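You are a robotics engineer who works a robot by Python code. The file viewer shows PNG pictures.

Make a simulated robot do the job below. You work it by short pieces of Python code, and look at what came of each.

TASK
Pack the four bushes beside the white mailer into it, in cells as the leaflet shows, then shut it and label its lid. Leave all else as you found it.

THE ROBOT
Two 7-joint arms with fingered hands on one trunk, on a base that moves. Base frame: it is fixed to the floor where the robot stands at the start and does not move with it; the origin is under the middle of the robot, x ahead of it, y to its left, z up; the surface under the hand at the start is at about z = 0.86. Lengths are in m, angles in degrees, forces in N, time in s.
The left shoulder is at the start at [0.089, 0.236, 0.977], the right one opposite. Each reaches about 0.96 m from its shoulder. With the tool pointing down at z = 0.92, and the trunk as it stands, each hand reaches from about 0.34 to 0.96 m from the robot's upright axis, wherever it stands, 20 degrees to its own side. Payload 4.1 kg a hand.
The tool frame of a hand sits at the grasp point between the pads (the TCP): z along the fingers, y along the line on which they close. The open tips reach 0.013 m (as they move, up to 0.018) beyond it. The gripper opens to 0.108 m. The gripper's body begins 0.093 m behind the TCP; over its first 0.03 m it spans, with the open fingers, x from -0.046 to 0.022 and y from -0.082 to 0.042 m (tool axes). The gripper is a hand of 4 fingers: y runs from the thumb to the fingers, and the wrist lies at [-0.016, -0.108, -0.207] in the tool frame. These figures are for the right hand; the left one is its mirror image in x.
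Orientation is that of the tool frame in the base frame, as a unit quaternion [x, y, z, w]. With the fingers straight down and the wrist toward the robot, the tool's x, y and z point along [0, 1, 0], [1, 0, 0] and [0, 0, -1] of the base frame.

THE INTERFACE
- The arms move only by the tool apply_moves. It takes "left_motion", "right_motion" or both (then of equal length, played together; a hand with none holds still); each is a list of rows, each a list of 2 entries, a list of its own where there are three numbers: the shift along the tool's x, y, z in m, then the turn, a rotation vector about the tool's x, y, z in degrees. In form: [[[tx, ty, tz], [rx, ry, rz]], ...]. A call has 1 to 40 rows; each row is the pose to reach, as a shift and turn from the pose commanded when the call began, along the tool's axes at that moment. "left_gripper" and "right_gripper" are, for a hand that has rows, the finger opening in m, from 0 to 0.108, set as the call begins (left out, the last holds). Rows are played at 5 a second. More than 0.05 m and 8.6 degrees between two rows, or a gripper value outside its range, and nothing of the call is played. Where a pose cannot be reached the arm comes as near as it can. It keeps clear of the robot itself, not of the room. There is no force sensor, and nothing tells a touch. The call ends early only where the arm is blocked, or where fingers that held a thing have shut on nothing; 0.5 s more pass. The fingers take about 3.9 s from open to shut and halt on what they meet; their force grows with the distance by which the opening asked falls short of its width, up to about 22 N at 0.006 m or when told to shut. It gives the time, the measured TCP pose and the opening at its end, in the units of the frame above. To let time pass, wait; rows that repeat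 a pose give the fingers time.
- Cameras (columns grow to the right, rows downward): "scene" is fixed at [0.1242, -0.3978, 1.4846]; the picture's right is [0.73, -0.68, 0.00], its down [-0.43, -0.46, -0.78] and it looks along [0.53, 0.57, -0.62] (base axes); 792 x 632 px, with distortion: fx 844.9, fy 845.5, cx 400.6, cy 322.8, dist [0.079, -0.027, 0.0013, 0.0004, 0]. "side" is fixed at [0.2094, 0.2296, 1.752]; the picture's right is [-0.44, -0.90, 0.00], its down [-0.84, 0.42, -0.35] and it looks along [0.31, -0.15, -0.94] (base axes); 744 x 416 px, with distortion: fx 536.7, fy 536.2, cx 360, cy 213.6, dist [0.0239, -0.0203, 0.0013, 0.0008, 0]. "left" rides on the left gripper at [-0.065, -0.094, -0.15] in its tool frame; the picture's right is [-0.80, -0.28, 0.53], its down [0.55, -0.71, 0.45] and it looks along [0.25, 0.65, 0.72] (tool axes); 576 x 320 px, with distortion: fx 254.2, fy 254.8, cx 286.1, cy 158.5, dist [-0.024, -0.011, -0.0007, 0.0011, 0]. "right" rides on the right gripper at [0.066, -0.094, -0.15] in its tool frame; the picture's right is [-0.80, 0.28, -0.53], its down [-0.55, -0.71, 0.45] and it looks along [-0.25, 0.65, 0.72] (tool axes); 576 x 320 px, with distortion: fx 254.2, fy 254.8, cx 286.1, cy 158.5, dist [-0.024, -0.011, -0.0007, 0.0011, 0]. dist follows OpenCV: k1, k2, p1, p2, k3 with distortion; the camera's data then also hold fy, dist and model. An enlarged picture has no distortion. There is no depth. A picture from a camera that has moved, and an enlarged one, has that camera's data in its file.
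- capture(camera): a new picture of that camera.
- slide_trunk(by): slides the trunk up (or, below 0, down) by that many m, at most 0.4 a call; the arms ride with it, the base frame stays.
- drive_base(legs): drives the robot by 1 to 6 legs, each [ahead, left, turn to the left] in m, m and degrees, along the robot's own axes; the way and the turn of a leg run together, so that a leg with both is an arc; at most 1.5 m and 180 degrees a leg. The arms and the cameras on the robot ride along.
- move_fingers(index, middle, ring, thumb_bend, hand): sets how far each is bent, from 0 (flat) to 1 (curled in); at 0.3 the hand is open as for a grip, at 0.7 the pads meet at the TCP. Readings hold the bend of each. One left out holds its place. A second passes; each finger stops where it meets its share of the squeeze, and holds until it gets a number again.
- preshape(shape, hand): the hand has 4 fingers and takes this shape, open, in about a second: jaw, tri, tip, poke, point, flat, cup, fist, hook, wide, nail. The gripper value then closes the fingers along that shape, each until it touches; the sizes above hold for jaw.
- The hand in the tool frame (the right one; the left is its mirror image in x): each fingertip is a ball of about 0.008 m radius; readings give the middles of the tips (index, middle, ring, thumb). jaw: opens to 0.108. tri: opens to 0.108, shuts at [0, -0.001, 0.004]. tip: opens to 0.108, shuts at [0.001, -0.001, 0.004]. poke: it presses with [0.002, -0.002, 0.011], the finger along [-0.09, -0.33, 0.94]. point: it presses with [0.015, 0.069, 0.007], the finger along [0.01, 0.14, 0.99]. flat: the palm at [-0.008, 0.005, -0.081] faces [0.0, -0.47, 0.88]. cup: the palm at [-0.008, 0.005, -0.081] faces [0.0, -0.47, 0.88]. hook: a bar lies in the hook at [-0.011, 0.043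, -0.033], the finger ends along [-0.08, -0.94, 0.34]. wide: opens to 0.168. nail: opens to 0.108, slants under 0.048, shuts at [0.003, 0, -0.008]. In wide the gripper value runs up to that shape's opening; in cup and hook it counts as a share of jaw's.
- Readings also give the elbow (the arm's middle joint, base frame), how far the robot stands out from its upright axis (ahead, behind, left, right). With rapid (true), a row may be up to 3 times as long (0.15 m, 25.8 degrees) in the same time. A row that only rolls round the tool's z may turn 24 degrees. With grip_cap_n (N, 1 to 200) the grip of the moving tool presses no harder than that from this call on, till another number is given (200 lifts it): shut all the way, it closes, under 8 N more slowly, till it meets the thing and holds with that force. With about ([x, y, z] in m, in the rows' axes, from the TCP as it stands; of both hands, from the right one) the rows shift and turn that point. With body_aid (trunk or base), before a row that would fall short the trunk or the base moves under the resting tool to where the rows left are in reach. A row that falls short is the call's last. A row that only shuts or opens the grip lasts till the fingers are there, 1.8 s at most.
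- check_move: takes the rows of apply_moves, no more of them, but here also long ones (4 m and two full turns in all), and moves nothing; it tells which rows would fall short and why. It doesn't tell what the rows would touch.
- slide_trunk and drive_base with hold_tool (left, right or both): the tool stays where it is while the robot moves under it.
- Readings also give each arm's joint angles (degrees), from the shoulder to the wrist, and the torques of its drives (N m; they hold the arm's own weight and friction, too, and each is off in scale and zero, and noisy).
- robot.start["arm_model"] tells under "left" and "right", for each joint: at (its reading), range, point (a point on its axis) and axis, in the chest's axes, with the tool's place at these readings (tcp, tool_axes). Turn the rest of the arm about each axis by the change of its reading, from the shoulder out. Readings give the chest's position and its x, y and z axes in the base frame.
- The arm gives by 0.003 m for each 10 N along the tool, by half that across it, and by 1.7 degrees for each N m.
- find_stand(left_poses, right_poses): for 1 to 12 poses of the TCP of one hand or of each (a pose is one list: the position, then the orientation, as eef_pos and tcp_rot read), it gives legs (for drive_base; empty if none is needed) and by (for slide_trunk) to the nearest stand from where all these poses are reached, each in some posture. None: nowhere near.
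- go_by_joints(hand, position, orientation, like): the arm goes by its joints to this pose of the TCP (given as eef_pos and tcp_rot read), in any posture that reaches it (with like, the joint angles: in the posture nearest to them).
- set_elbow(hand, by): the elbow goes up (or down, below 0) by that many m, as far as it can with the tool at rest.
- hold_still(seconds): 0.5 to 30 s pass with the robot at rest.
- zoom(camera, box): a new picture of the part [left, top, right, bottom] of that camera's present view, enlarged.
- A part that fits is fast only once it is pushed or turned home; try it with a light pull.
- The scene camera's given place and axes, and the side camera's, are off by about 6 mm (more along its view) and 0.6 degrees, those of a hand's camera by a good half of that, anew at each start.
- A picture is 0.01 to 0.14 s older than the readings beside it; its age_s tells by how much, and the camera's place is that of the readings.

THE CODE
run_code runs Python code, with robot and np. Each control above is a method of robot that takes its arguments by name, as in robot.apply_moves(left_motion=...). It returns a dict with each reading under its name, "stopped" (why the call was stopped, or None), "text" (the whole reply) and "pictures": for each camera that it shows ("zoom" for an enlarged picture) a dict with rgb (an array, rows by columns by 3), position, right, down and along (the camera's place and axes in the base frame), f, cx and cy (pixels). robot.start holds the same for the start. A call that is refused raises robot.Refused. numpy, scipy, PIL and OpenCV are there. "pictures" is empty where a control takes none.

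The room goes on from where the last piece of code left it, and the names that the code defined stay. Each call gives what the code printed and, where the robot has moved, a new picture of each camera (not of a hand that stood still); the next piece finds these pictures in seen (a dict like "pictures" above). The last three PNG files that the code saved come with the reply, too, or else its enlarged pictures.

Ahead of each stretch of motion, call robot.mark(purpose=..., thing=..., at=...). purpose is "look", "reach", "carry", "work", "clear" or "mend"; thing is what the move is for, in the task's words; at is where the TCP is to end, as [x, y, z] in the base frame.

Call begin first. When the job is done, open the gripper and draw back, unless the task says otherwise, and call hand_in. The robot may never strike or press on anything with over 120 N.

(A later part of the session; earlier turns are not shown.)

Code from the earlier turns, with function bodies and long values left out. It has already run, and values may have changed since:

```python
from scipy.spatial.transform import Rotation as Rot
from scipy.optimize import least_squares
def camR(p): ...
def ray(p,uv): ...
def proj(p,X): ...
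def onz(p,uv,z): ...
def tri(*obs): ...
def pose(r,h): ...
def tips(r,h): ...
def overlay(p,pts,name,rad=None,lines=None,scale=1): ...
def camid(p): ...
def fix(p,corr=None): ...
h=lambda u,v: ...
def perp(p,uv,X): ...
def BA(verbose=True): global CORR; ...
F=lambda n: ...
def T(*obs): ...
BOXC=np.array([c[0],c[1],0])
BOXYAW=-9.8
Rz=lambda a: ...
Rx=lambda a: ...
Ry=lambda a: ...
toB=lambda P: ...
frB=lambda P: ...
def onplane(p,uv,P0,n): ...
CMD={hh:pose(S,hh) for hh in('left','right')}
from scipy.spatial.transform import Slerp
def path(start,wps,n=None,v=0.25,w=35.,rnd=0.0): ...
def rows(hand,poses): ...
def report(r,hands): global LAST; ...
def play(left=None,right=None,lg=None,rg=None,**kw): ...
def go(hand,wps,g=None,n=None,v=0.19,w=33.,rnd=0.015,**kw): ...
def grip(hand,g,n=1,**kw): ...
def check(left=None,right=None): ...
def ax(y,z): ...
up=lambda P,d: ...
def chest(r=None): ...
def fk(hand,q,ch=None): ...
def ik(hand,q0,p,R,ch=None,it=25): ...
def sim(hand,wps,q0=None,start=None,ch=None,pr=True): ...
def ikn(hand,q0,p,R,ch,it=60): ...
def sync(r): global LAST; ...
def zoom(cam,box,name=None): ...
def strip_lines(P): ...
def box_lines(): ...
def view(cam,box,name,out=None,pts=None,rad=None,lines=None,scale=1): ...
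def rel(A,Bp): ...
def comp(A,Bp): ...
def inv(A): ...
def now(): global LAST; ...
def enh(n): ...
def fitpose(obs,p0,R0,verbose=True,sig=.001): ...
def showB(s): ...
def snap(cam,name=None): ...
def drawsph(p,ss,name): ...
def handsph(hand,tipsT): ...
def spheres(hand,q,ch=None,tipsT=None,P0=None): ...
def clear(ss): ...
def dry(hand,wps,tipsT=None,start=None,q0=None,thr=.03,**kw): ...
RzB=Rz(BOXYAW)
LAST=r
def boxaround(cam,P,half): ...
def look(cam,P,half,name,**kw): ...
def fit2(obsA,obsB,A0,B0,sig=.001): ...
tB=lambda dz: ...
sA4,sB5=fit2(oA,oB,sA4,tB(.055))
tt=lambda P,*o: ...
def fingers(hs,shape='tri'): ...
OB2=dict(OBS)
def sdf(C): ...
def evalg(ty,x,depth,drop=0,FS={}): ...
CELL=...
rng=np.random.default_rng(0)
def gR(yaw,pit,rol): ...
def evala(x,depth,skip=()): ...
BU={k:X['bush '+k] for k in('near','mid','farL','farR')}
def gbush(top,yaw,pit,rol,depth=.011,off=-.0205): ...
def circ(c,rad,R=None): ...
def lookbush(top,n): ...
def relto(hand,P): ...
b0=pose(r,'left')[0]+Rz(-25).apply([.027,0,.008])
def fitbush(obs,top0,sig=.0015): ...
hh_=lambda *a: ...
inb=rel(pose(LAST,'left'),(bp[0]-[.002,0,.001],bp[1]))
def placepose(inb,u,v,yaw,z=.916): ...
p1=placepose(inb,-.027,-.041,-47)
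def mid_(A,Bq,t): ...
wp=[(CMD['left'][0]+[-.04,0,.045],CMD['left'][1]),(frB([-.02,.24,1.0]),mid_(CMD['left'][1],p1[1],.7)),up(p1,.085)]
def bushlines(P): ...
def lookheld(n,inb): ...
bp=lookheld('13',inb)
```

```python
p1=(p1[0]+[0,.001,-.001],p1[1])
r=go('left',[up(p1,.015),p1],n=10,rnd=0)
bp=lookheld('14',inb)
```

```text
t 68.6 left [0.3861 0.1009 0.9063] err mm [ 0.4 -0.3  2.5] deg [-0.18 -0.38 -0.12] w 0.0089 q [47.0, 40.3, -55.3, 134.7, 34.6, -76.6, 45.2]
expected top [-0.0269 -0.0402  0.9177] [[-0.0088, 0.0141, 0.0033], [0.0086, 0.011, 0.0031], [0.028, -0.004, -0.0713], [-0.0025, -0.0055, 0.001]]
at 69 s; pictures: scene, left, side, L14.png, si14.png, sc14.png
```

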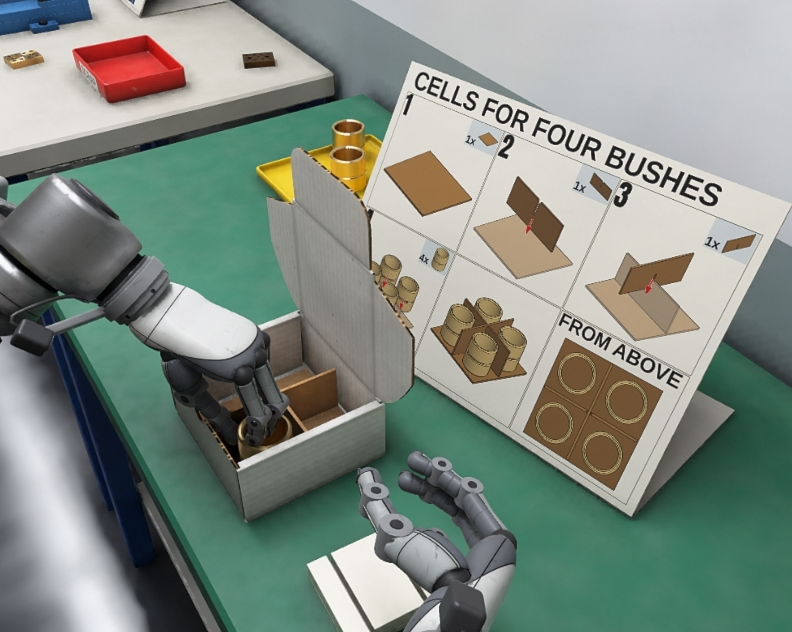

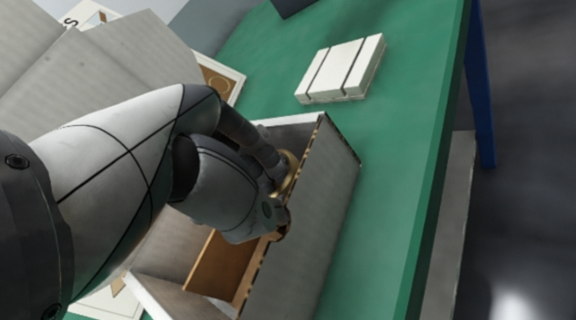

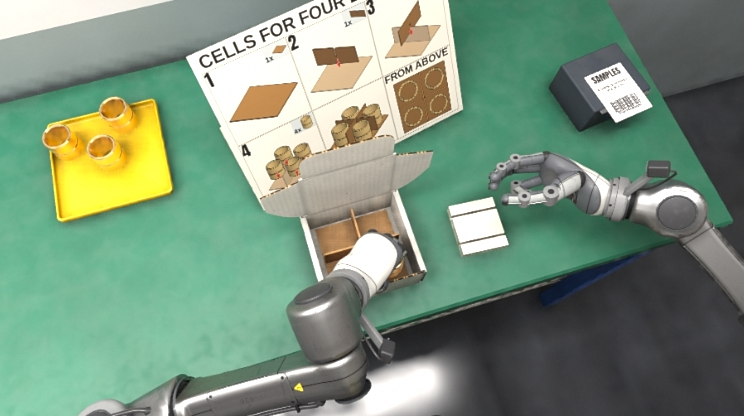

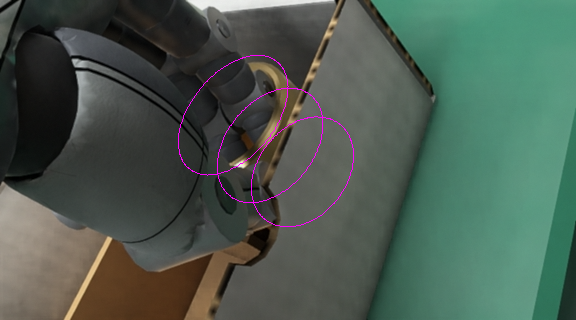

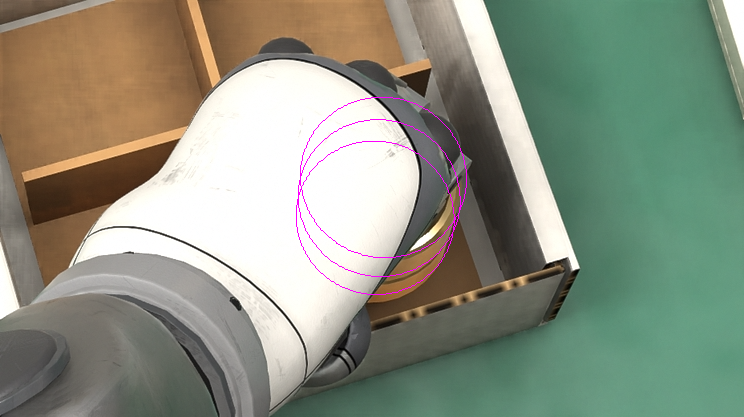

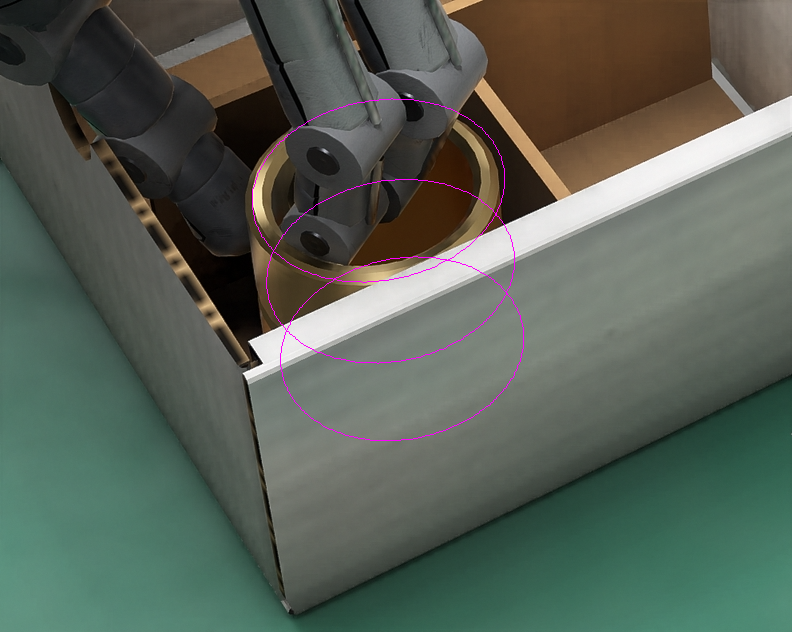

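```python
def release_pose(P,pit=10,shift=.004,rise=.002):
    y=P[1].apply([0,1,0]);y[2]=0;y/=np.linalg.norm(y);a=np.cross([0,0,1],y)
    Rr=Rot.from_rotvec(a*np.radians(pit));c=P[0]+P[1].apply([0,0,.0035])
    return c+Rr.apply(P[0]-c)+y*shift+[0,0,rise],Rr*P[1]
rp=release_pose(CMD['left'])
robot.mark(purpose='clear',thing='first bush',at=up(rp,.05)[0].tolist())
r=go('left',[rp],g=0.016,n=5)
print(r['left_fingertips'])
look('scene',frB([-.027,-.04,.90]),.065,'a')
```

```text
t 70.1 left [0.3876 0.0974 0.9065] err mm [-0.7  0.1  0.7] deg [-0.42 -0.19 -0.06] w 0.0159 q [54.1, 38.3, -55.7, 130.5, 46.3, -83.6, 45.7]
[[-0.0089, 0.0173, 0.0034], [0.0082, 0.0135, 0.0036], [0.028, -0.004, -0.0713], [-0.0002, -0.0089, 0.0028]]
at 70 s; pictures: scene, left, side, a.png
```

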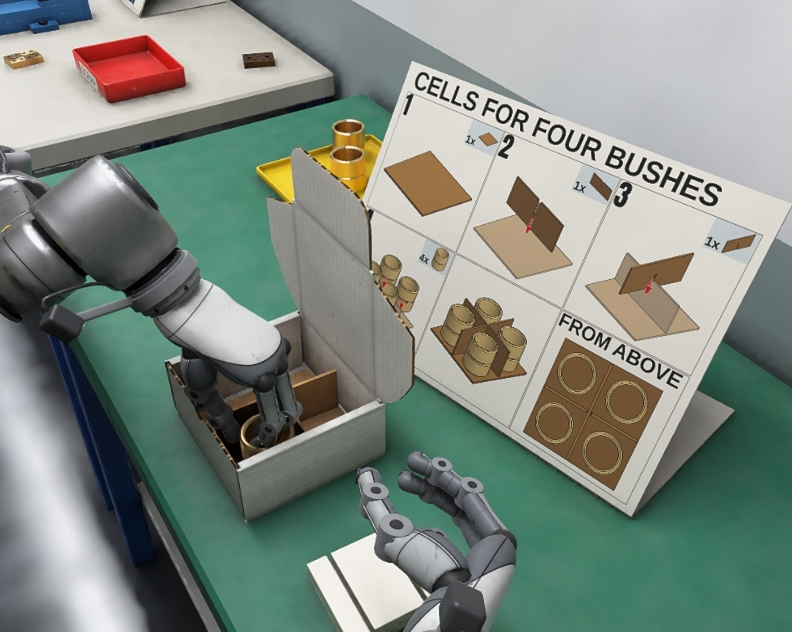

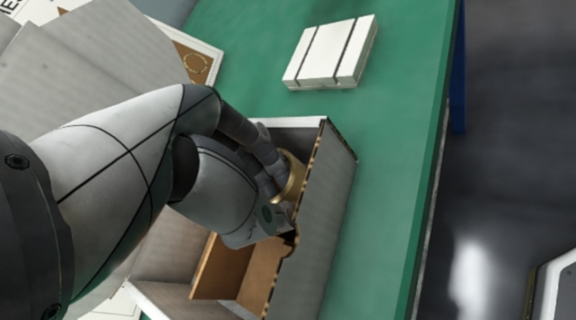

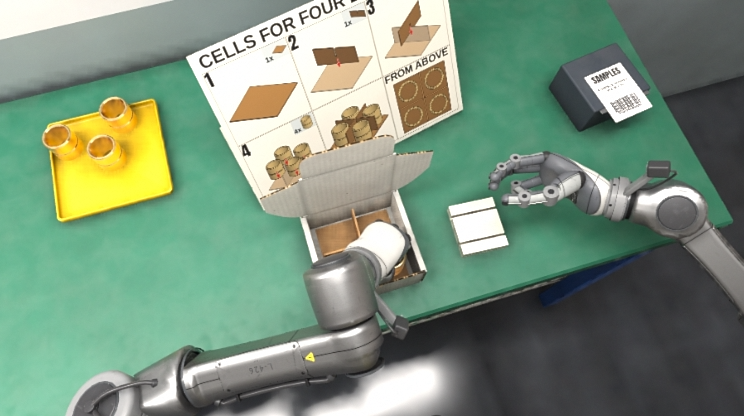

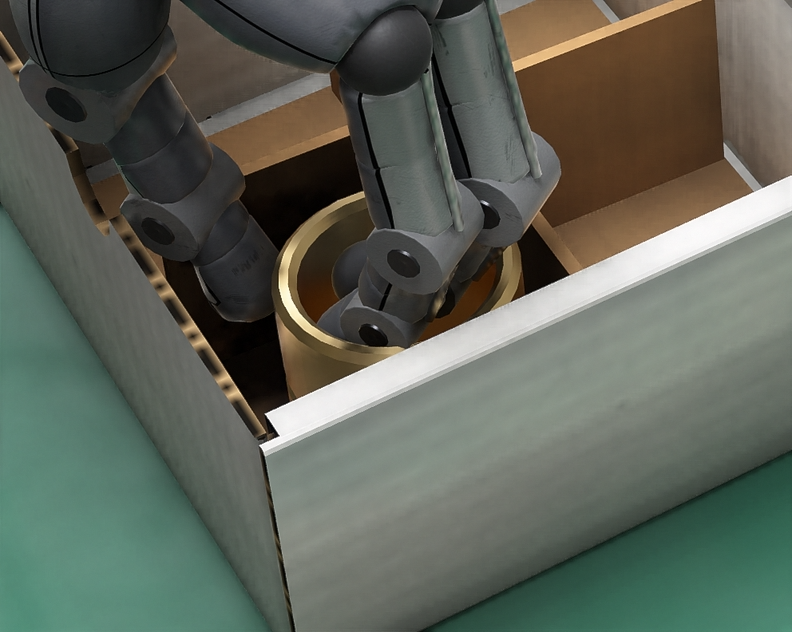

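```python
top2=BU['mid']+[-.0027,.0006,0];top2[2]=.913
g2=gbush(top2,-25,-7,0,depth=.010,off=-.022)
c=CMD['left']
wp=[(c[0]+[.002,-.002,.065],c[1]),(frB([-.02,.22,.985]),mid_(c[1],g2[1],.3)),(g2[0]+[-.02,0,.075],g2[1]),up(g2,.024)]
dry('left',wp,rnd=.02);check(left=wp+[g2])
robot.mark(purpose='reach',thing='second bush',at=g2[0].tolist())
pl=path(c,wp,v=.19,w=33,rnd=.02)
r=play(left=[(c[0]+[.0005,-.0005,0],c[1])]+pl,lg=.022)
print(r['left_fingertips'])
def lookbush(top,n):
    ln=[circ(top,.024),circ(top,.021)]
    look('left',top,.06,'L'+n,lines=ln,pts=tips(LAST,'left')[[0,1,3]],rad=.0075,scale=2)
    look('side',top,.05,'si'+n,lines=ln,pts=tips(LAST,'left')[[0,1,3]],rad=.0075)
lookbush(top2,'15')
look('side',frB([0,0,.91]),.10,'bx15',lines=strip_lines(sA4)+strip_lines(tB(0))+box_lines(),scale=2)
```

```text
left q [ 57.  52. -36.  65.  66. -57.   3.] ikerr 0.0002 elbow [0.33 0.59 1.07] {'wallF': (-0.0007, 'sph', 43, 'row', 0), 'wallR': (0.0131, 'sph', 20, 'row', 0)}
every row is in reach
left fingertips at the last pose, as now bent (base frame): [[0.791, 0.436, 0.908], [0.796, 0.453, 0.908], [0.779, 0.482, 0.979], [0.771, 0.454, 0.906]]
t 76.3 left [0.7796 0.4513 0.9329] err mm [0.5 0.1 2.4] deg [-0.04 -0.05 -0.04] w 0.0217 q [56.0, 52.7, -35.0, 66.8, 65.0, -57.5, 3.5]
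[[-0.0091, 0.0189, 0.0048], [0.0101, 0.0194, 0.0052], [0.0262, -0.0074, -0.06], [0.0007, -0.0206, 0.0027]]
at 76 s; pictures: scene, left, side, L15.png, si15.png, bx15.png
```

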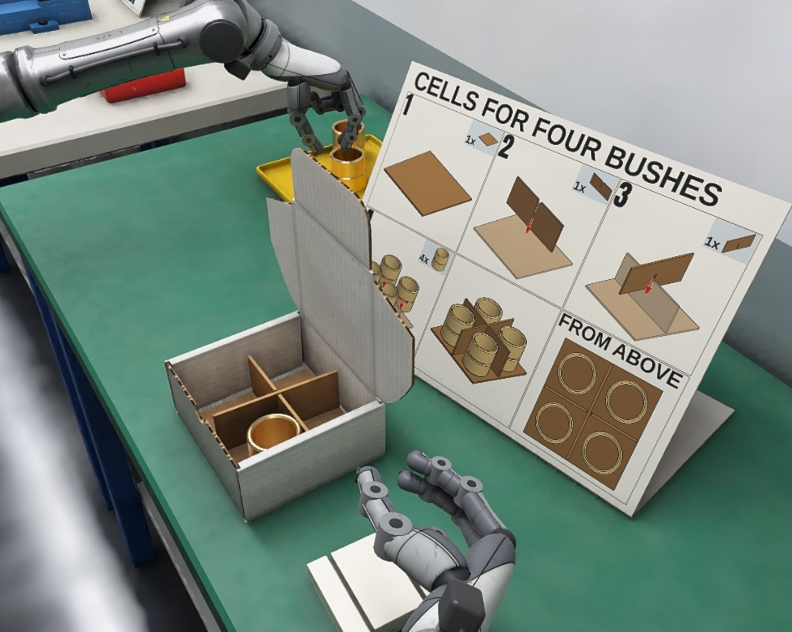

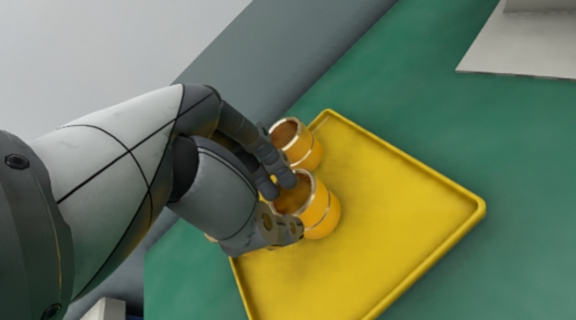

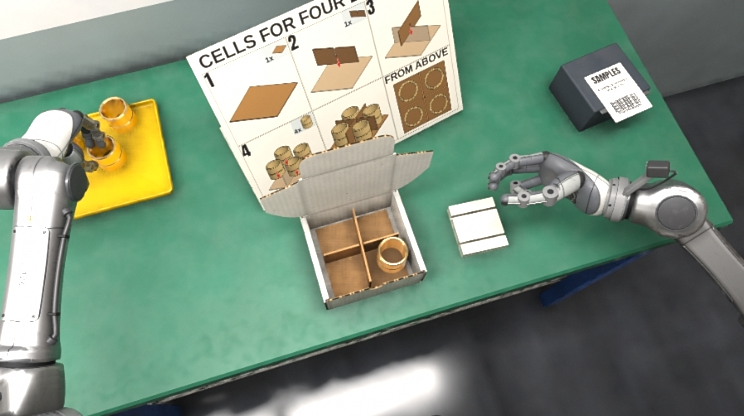

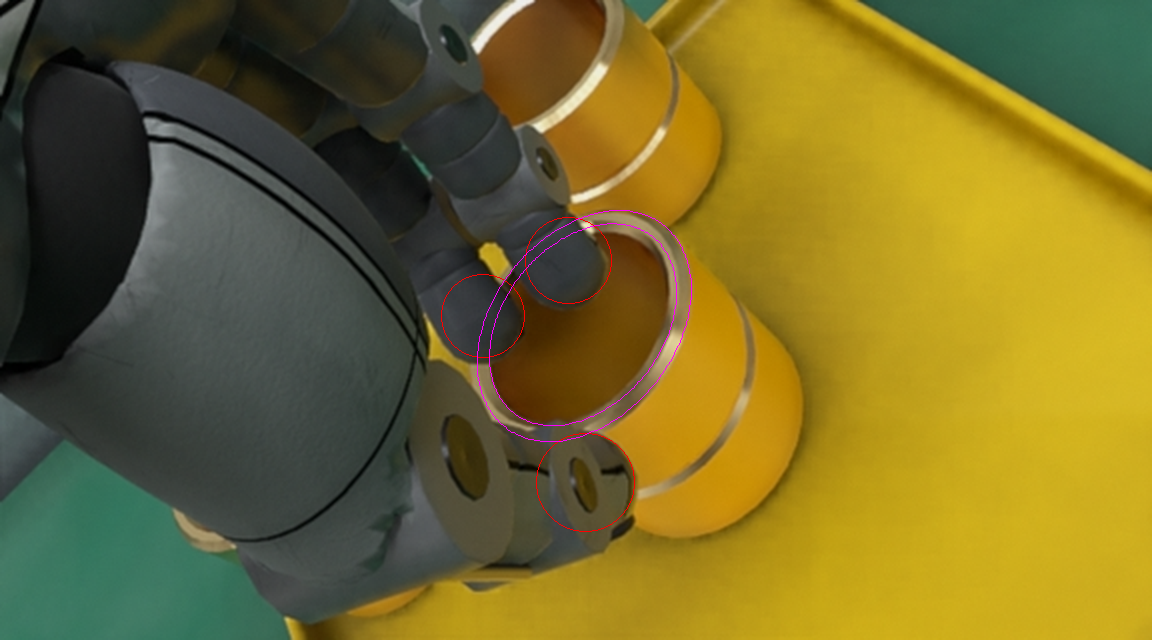

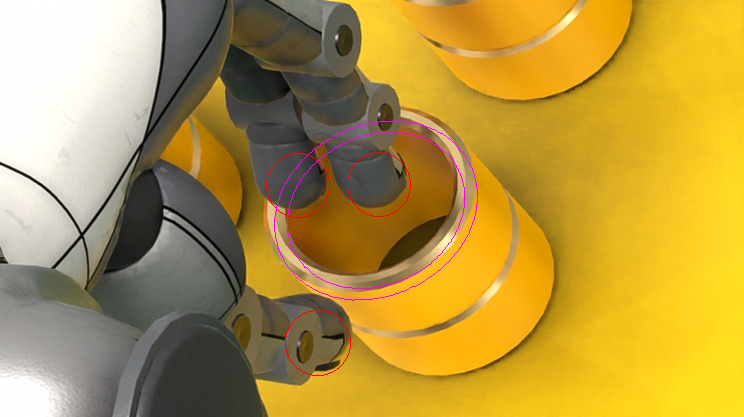

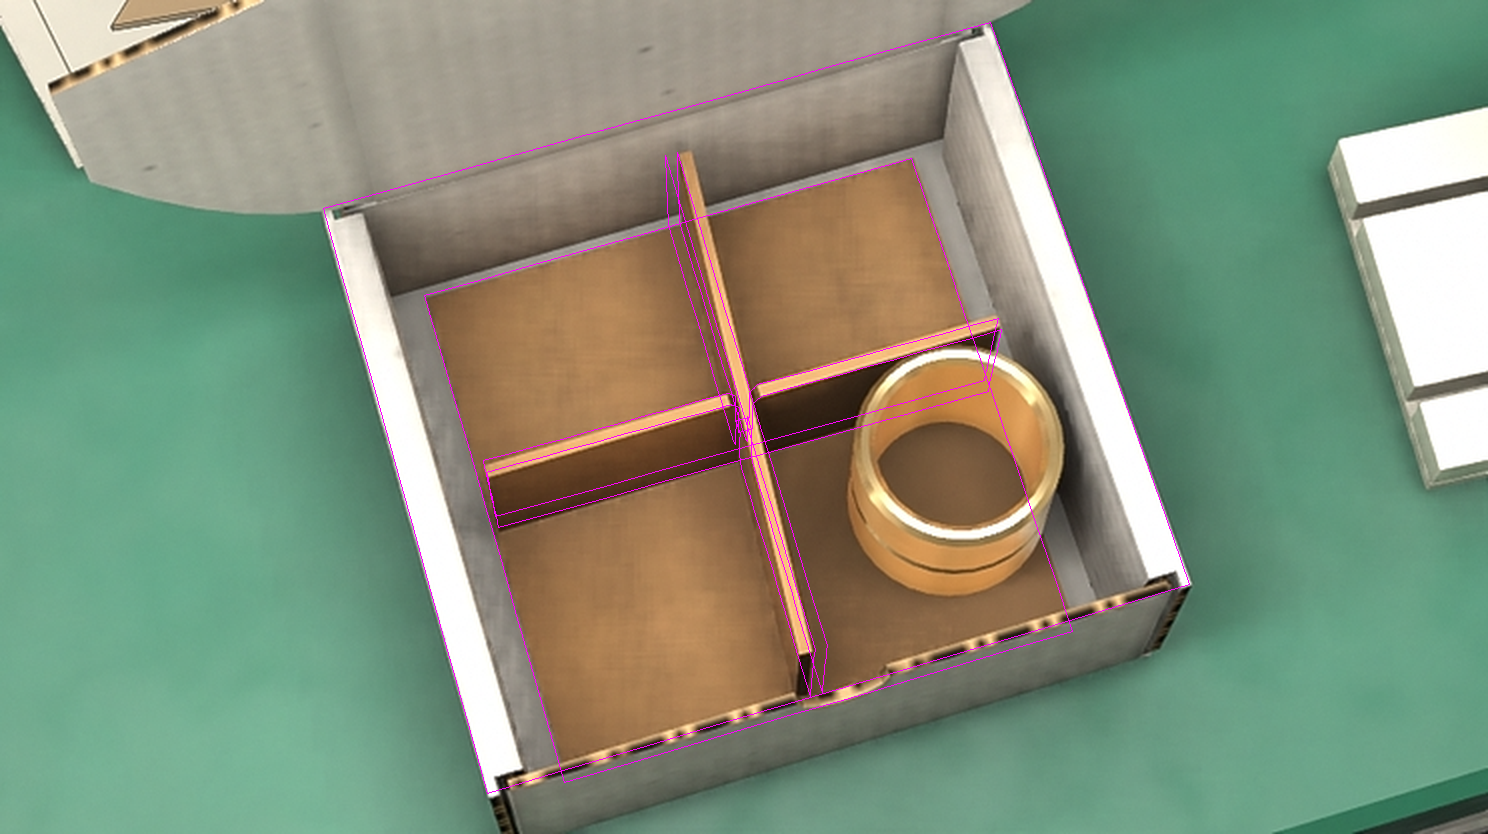

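```python
def boxfit(n,uvs):
    global BOXC,BOXYAW,RzB
    P=[onz(F(n),uv,.932) for uv in uvs] # BL,BR,FR,FL outer corners
    c=np.mean(P,0);d=P[0]+P[1]-P[2]-P[3];e=P[0]-P[1]-P[2]+P[3]
    BOXC=np.array([c[0],c[1],0]);BOXYAW=(np.degrees(np.arctan2(d[1],d[0]))+np.degrees(np.arctan2(-e[0],e[1])))/2;RzB=Rz(BOXYAW);print('box',BOXC,BOXYAW)
boxfit('bx15',hh_((323,209),(991,26),(1191,586),(488,796)))
print([toB(onz(F('bx15'),h(*u),.916)) for u in[(685,153),(804,653),(487,471),(997,323),(959,444)]])
c=relto('left',g2)
r=go('left',[c],n=5)
r=grip('left',0.0,n=1)
print(r['left_fingertips']);P2=pose(r,'left')
look('left',top2,.06,'a',lines=[circ(top2,.024),circ(top2-[0,0,.049],.025)])
```

```text
box [0.4349 0.1156 0.    ] -9.800299852805878
[array([ 0.0687, -0.0045,  0.916 ]), array([-0.0592,  0.0045,  0.916 ]), array([0.0046, 0.0636, 0.916 ]), array([ 0.0049, -0.0641,  0.916 ]), array([-0.0214, -0.0459,  0.916 ])]
t 77.8 left [0.7783 0.4509 0.9066] err mm [-0.3 -0.2  2.6] deg [-0.13 -0.12 -0.14] w 0.021 q [54.3, 51.5, -35.1, 65.8, 64.3, -55.2, 2.8]
t 79.3 left [0.7787 0.4514 0.9041] err mm [0.1 0.3 0.1] deg [-0.1   0.04 -0.05] w 0.0033 q [54.3, 51.4, -35.2, 65.6, 64.3, -55.2, 2.7]
[[-0.0093, 0.0084, 0.0043], [0.0079, 0.009, 0.0032], [0.0267, -0.0068, -0.0649], [-0.0017, -0.0092, 0.0029]]
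at 79 s; pictures: scene, left, side, a.png
```

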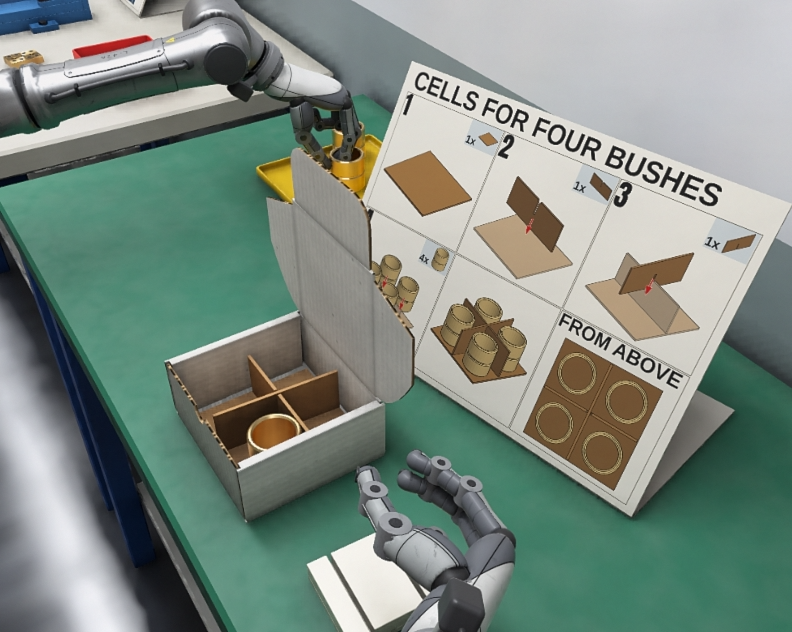

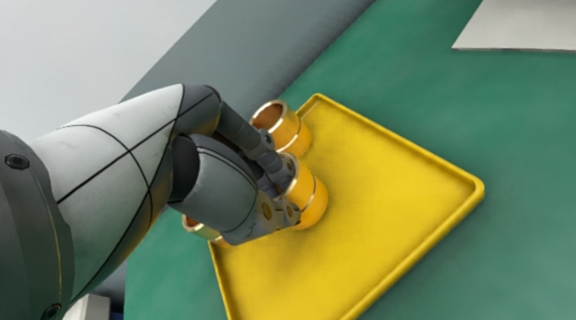

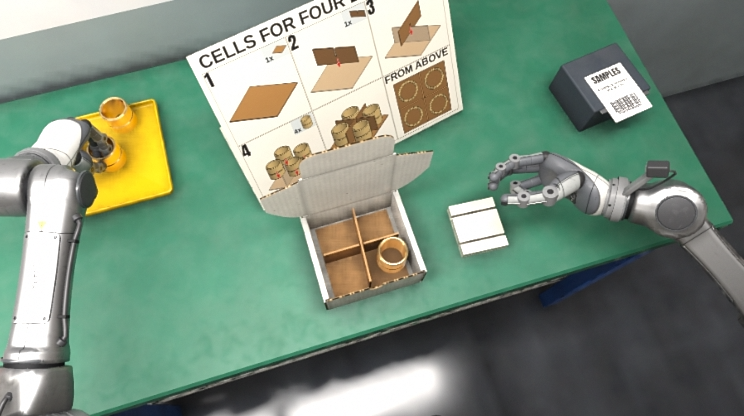

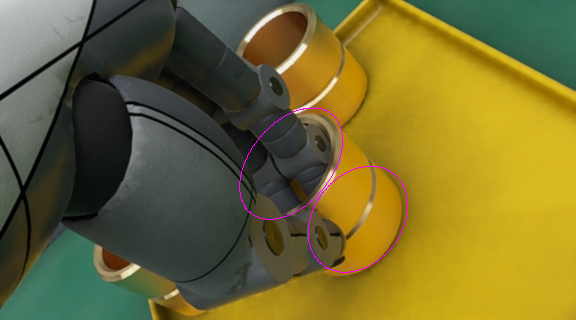

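```python
inb2=rel(P2,(top2,Rot.identity()))
p2=placepose(inb2,-.026,.032,-47)
c=CMD['left']
wp=[up(c,.03),(c[0]+[-.05,0,.085],c[1]),(frB([-.02,.24,1.0]),mid_(c[1],p2[1],.7)),up(p2,.085)]
dry('left',wp,rnd=.02)
robot.mark(purpose='carry',thing='second bush, to the front left cell',at=p2[0].tolist())
r=go('left',wp,rnd=.02)
bp=lookheld('16',inb2)
```

```text
left q [ 50.  51. -41. 140.  55. -79.  42.] ikerr 0.0002 elbow [0.32 0.6  1.03] {}
t 84.7 left [0.4024 0.1699 0.9918] err mm [ 0.2 -0.8 -0.3] deg [-0.02 -0.05  0.23] w 0.0028 q [50.5, 52.3, -40.9, 140.6, 54.9, -78.4, 42.5]
expected top [-0.0257  0.0313  1.0007] [[-0.0098, 0.0098, 0.0036], [0.0102, 0.0091, 0.0038], [0.0267, -0.0043, -0.0709], [-0.0017, -0.0092, 0.0029]]
at 85 s; pictures: scene, left, side, L16.png, si16.png, sc16.png
```

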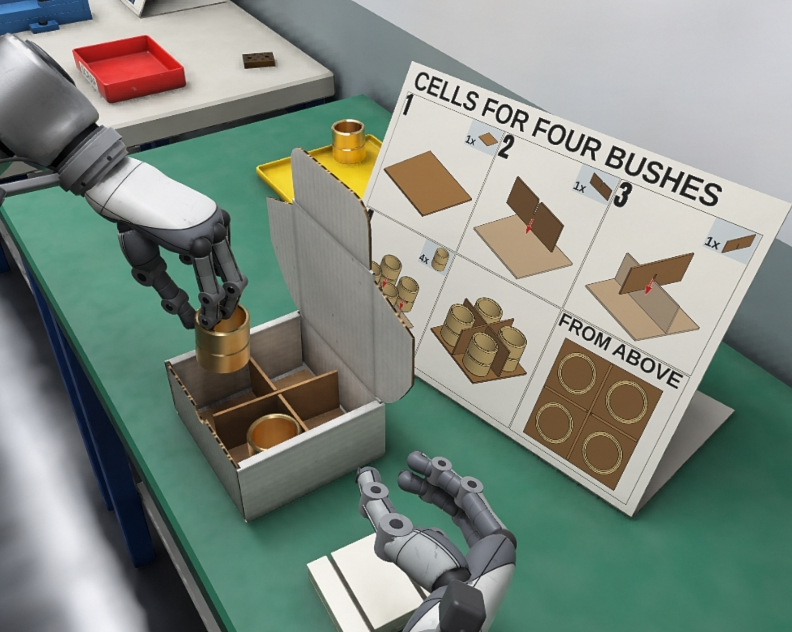

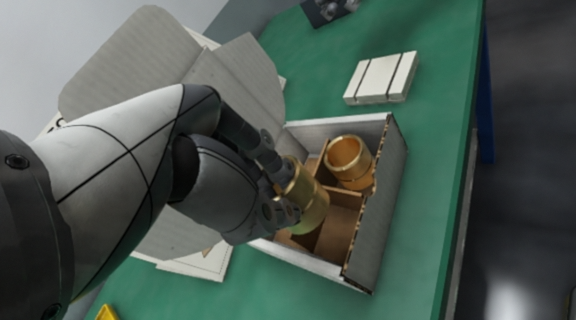

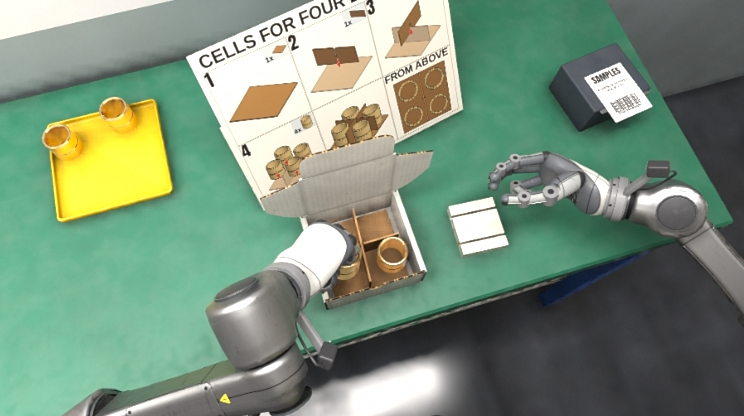

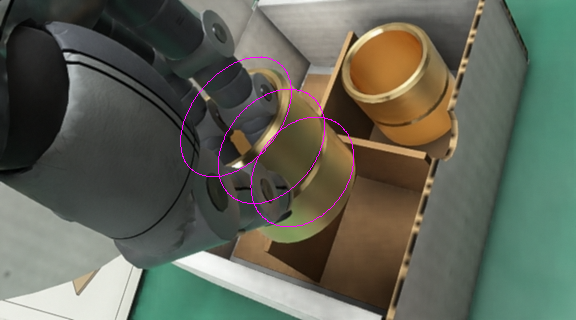

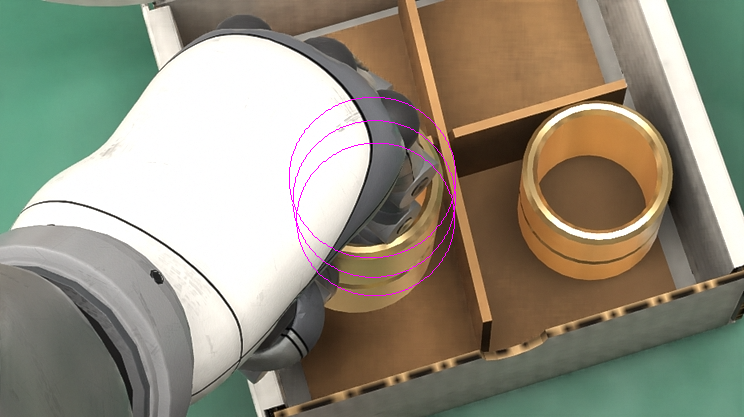

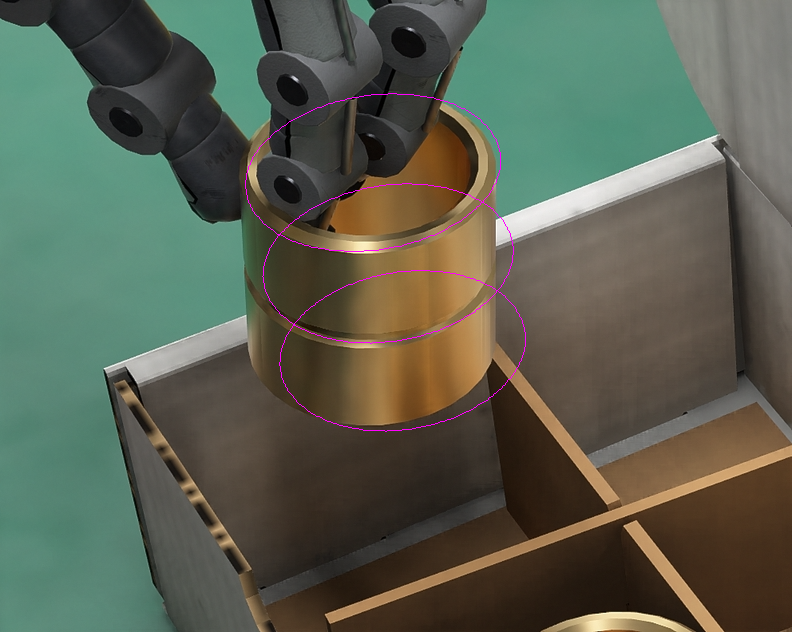

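```python
def ydir(P):
    y=P[1].apply([0,1,0]);y[2]=0;return y/np.linalg.norm(y)
p2b=(p2[0]+ydir(p2)*.002+[0,0,.001],p2[1])
r=go('left',[p2b],n=10)
look('scene',frB([-.027,.035,.91]),.065,'a',lines=box_lines())
rp=release_pose(CMD['left'],pit=14,shift=.002,rise=.002)
robot.mark(purpose='clear',thing='second bush',at=up(rp,.05)[0].tolist())
r=go('left',[rp],g=0.021,n=5)
print(r['left_fingertips'])
look('scene',frB([-.027,.035,.91]),.065,'b',lines=box_lines())
```

```text
t 87.2 left [0.4027 0.1687 0.9114] err mm [-0.6 -0.3  3.3] deg [ 0.02 -0.15  0.24] w 0.0033 q [41.4, 49.3, -47.1, 137.7, 42.5, -73.0, 38.7]
t 88.7 left [0.4052 0.1668 0.9121] err mm [0.3 0.1 2. ] deg [-0.03 -0.41 -0.06] w 0.0233 q [52.0, 46.8, -49.9, 132.1, 56.3, -84.1, 39.8]
[[-0.0094, 0.0195, 0.0036], [0.0084, 0.0199, 0.0031], [0.0271, -0.0071, -0.0615], [0.0014, -0.0197, 0.0026]]
at 89 s; pictures: scene, left, side, a.png, b.png
```

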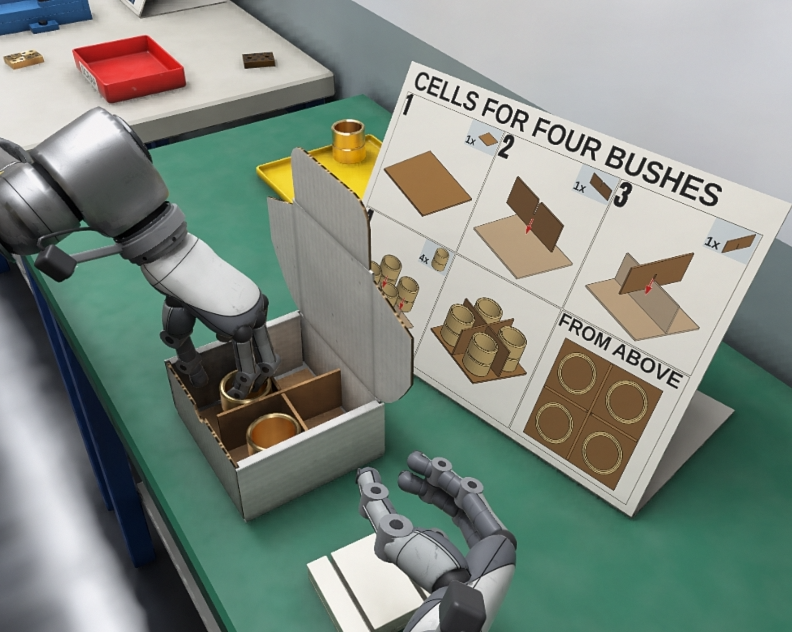

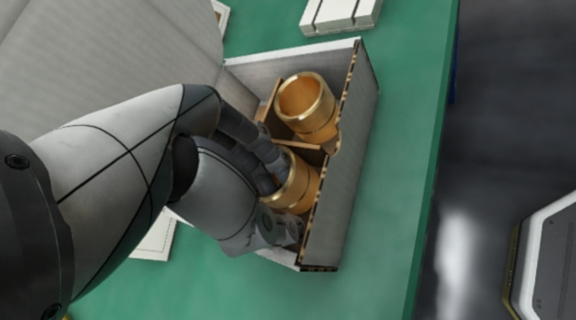

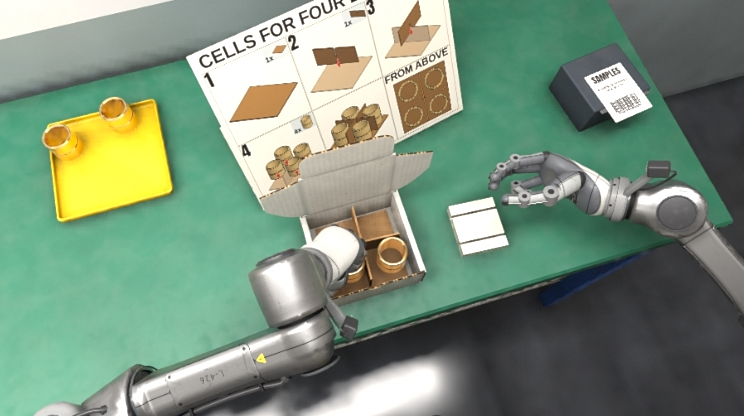

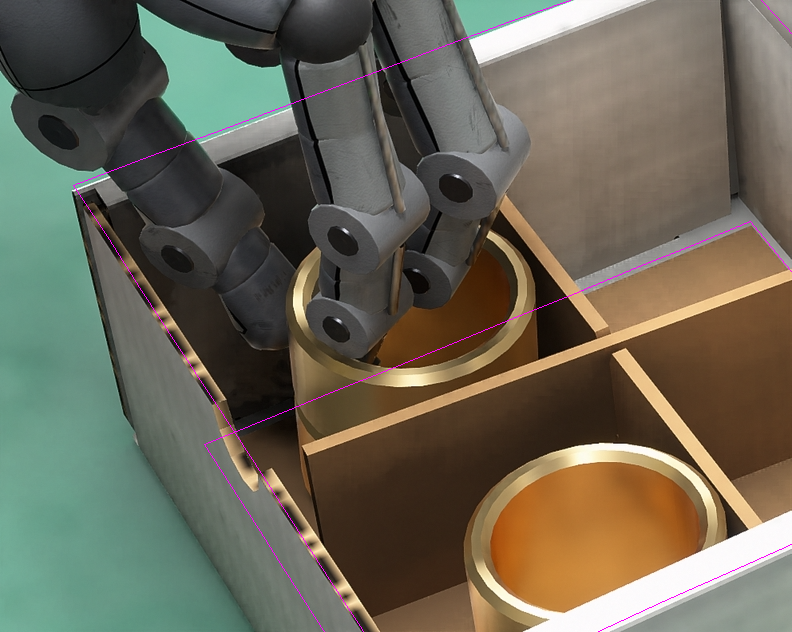

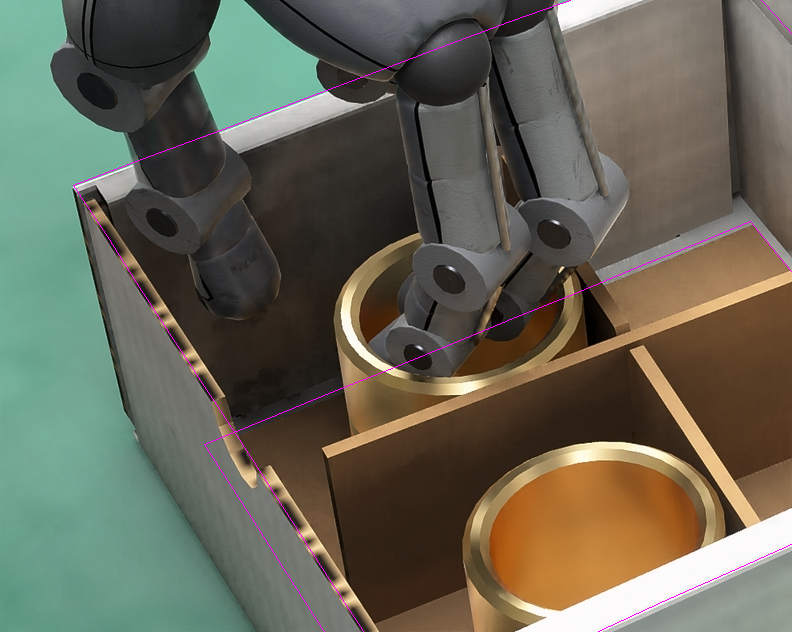

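```python
OB2['sA']=([.0065,-.066,.866],[.0095,.063,.916]);OB2['sB']=([-.056,-.005,.866],[.072,-.001,.916])
LO=np.array([v[0] for v in OB2.values()]);HI=np.array([v[1] for v in OB2.values()]);HI[list(OB2).index('lid'),0]=.3
CA,RA=fingers(.0105)
for cell,bd in {'BL':((.036,.043),(.028,.044)),'BR':((.036,.043),(-.041,-.033))}.items():
  for rl in(0.01,8,14):
        b=np.array(list(bd)+[(-115,-15),(-7,-6.99),(-rl,rl)]);best=(-1,None)
        for it in range(900):
            x=rng.uniform(b[:,0],b[:,1]) if it<200 else np.clip(best[1]+rng.normal(size=5)*(b[:,1]-b[:,0])*.06,b[:,0],b[:,1])
            d=evala(x,.009)
            if d.min()>best[0]:best=(d.min(),x,d)
        print(cell,round(best[0]*1000,1),best[1],{k:round(float(v)*1000,1) for k,v in zip(OB2,best[2]) if v<.012})
top3=BU['farR']+[-.0027,.0006,0];top3[2]=.913;top4=BU['farL']+[-.0027,.0006,0];top4[2]=.913
g3=gbush(top3,-22,-7,14,depth=.011,off=-.022);g4=gbush(top4,-15,-7,14,depth=.011,off=-.022)
c=CMD['left']
for g in(g3,g4):
    wp=[up(c,.065),(frB([-.02,.22,.985]),mid_(c[1],g[1],.3)),(g[0]+[-.02,0,.075],g[1]),g]
    dry('left',wp,rnd=.02);check(left=wp)
```

```text
BL -4.7 [  0.037    0.0286 -52.898   -6.9962   0.0053] {'lid': -4.7, 'wingL': 2.5, 'wallL': -4.1, 'sA': -4.7}
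BL -1.4 [  0.0429   0.028  -52.9871  -6.9961   8.    ] {'lid': -0.5, 'wallL': -1.4, 'sA': -1.4}
BL -1.3 [  0.043    0.028  -55.3697  -6.9903  13.7577] {'lid': 6.5, 'wallL': -1.3, 'sA': -1.3}
BR -4.7 [  0.0366  -0.041  -53.6499  -6.9945  -0.0041] {'lid': -4.7, 'sA': -4.7, 'sB': -4.2}
BR -2.6 [  0.043   -0.041  -49.222   -6.9927   5.656 ] {'lid': -2.3, 'sA': -2.6, 'sB': -2.6}
BR -2.7 [  0.043   -0.041  -49.6694  -6.9967   7.0499] {'lid': -0.7, 'sA': -2.7, 'sB': -2.7}
left q [ 66.  39. -47.  44.  51. -48.   3.] ikerr 0.0001 elbow [0.37 0.49 1.08] {'wallF': (0.0041, 'sph', 42, 'row', 0), 'wallL': (-0.0005, 'sph', 42, 'row', 0)}
every row is in reach
left fingertips at the last pose, as now bent (base frame): [[0.86, 0.392, 0.903], [0.867, 0.409, 0.909], [0.835, 0.425, 0.972], [0.828, 0.417, 0.903]]
left q [ 62.  46. -44.  47.  51. -49.   5.] ikerr 0.0002 elbow [0.36 0.54 1.08] {'wallF': (0.0041, 'sph', 42, 'row', 0), 'wallL': (-0.0005, 'sph', 42, 'row', 0)}
every row is in reach
left fingertips at the last pose, as now bent (base frame): [[0.85, 0.497, 0.903], [0.856, 0.515, 0.909], [0.822, 0.527, 0.971], [0.816, 0.518, 0.903]]
at 89 s; pictures: scene, side
```

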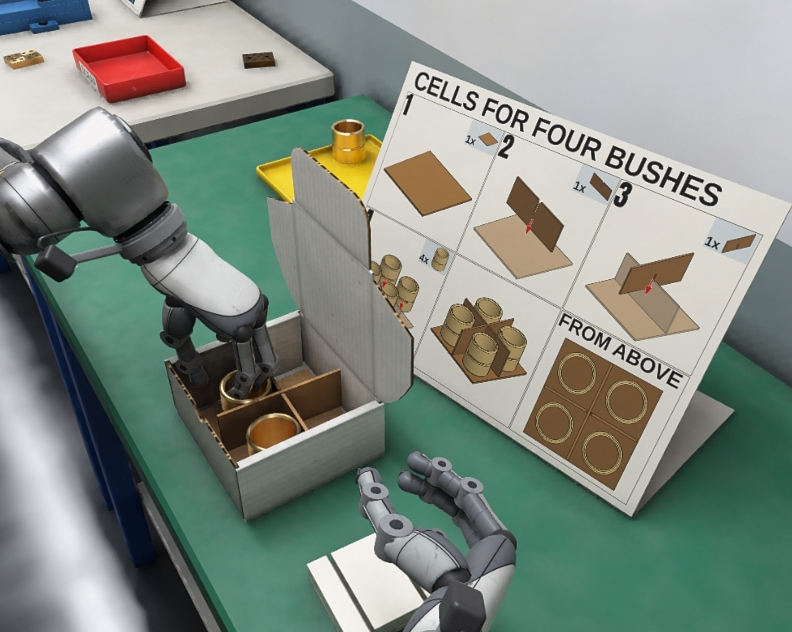

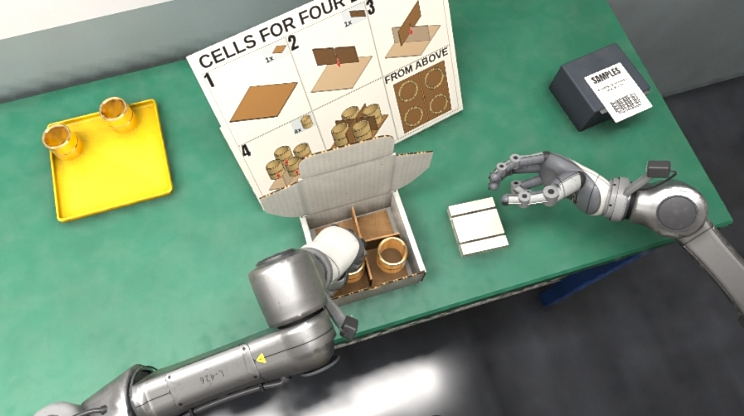

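```python
def gb2(top,yaw):
    g=gbush(top,yaw,-7,10,depth=.0105,off=-.022);return g[0]+Rz(yaw).apply([0,.0007,0]),g[1]
g3=gb2(top3,-22);g4=gb2(top4,-15)
c=CMD['left']
wp=[up(c,.065),(frB([-.02,.22,.985]),mid_(c[1],g3[1],.3)),(g3[0]+[-.04,0.01,.075],g3[1]),up(g3,.026)]
dry('left',wp,rnd=.02)
robot.mark(purpose='reach',thing='third bush',at=g3[0].tolist())
r=go('left',wp,rnd=.02)
print(r['left_fingertips'])
lookbush(top3,'17')
look('side',frB([0,0,.91]),.10,'bx17',lines=box_lines(),scale=2)
```

```text
left q [ 69.  39. -44.  42.  56. -51.   0.] ikerr 0.0002 elbow [0.38 0.49 1.1 ] {'wallF': (0.0041, 'sph', 42, 'row', 0), 'wallL': (-0.0005, 'sph', 42, 'row', 0)}
t 94.6 left [0.8447 0.4081 0.9351] err mm [ 0.7 -0.5  3.2] deg [-0.19 -0.39  0.02] w 0.02 q [67.5, 40.7, -43.0, 46.4, 54.1, -52.2, 2.3]
[[-0.0099, 0.0176, 0.004], [0.0087, 0.0184, 0.0036], [0.0269, -0.0071, -0.0596], [0.0011, -0.0192, 0.0036]]
at 95 s; pictures: scene, left, side, L17.png, si17.png, bx17.png
```

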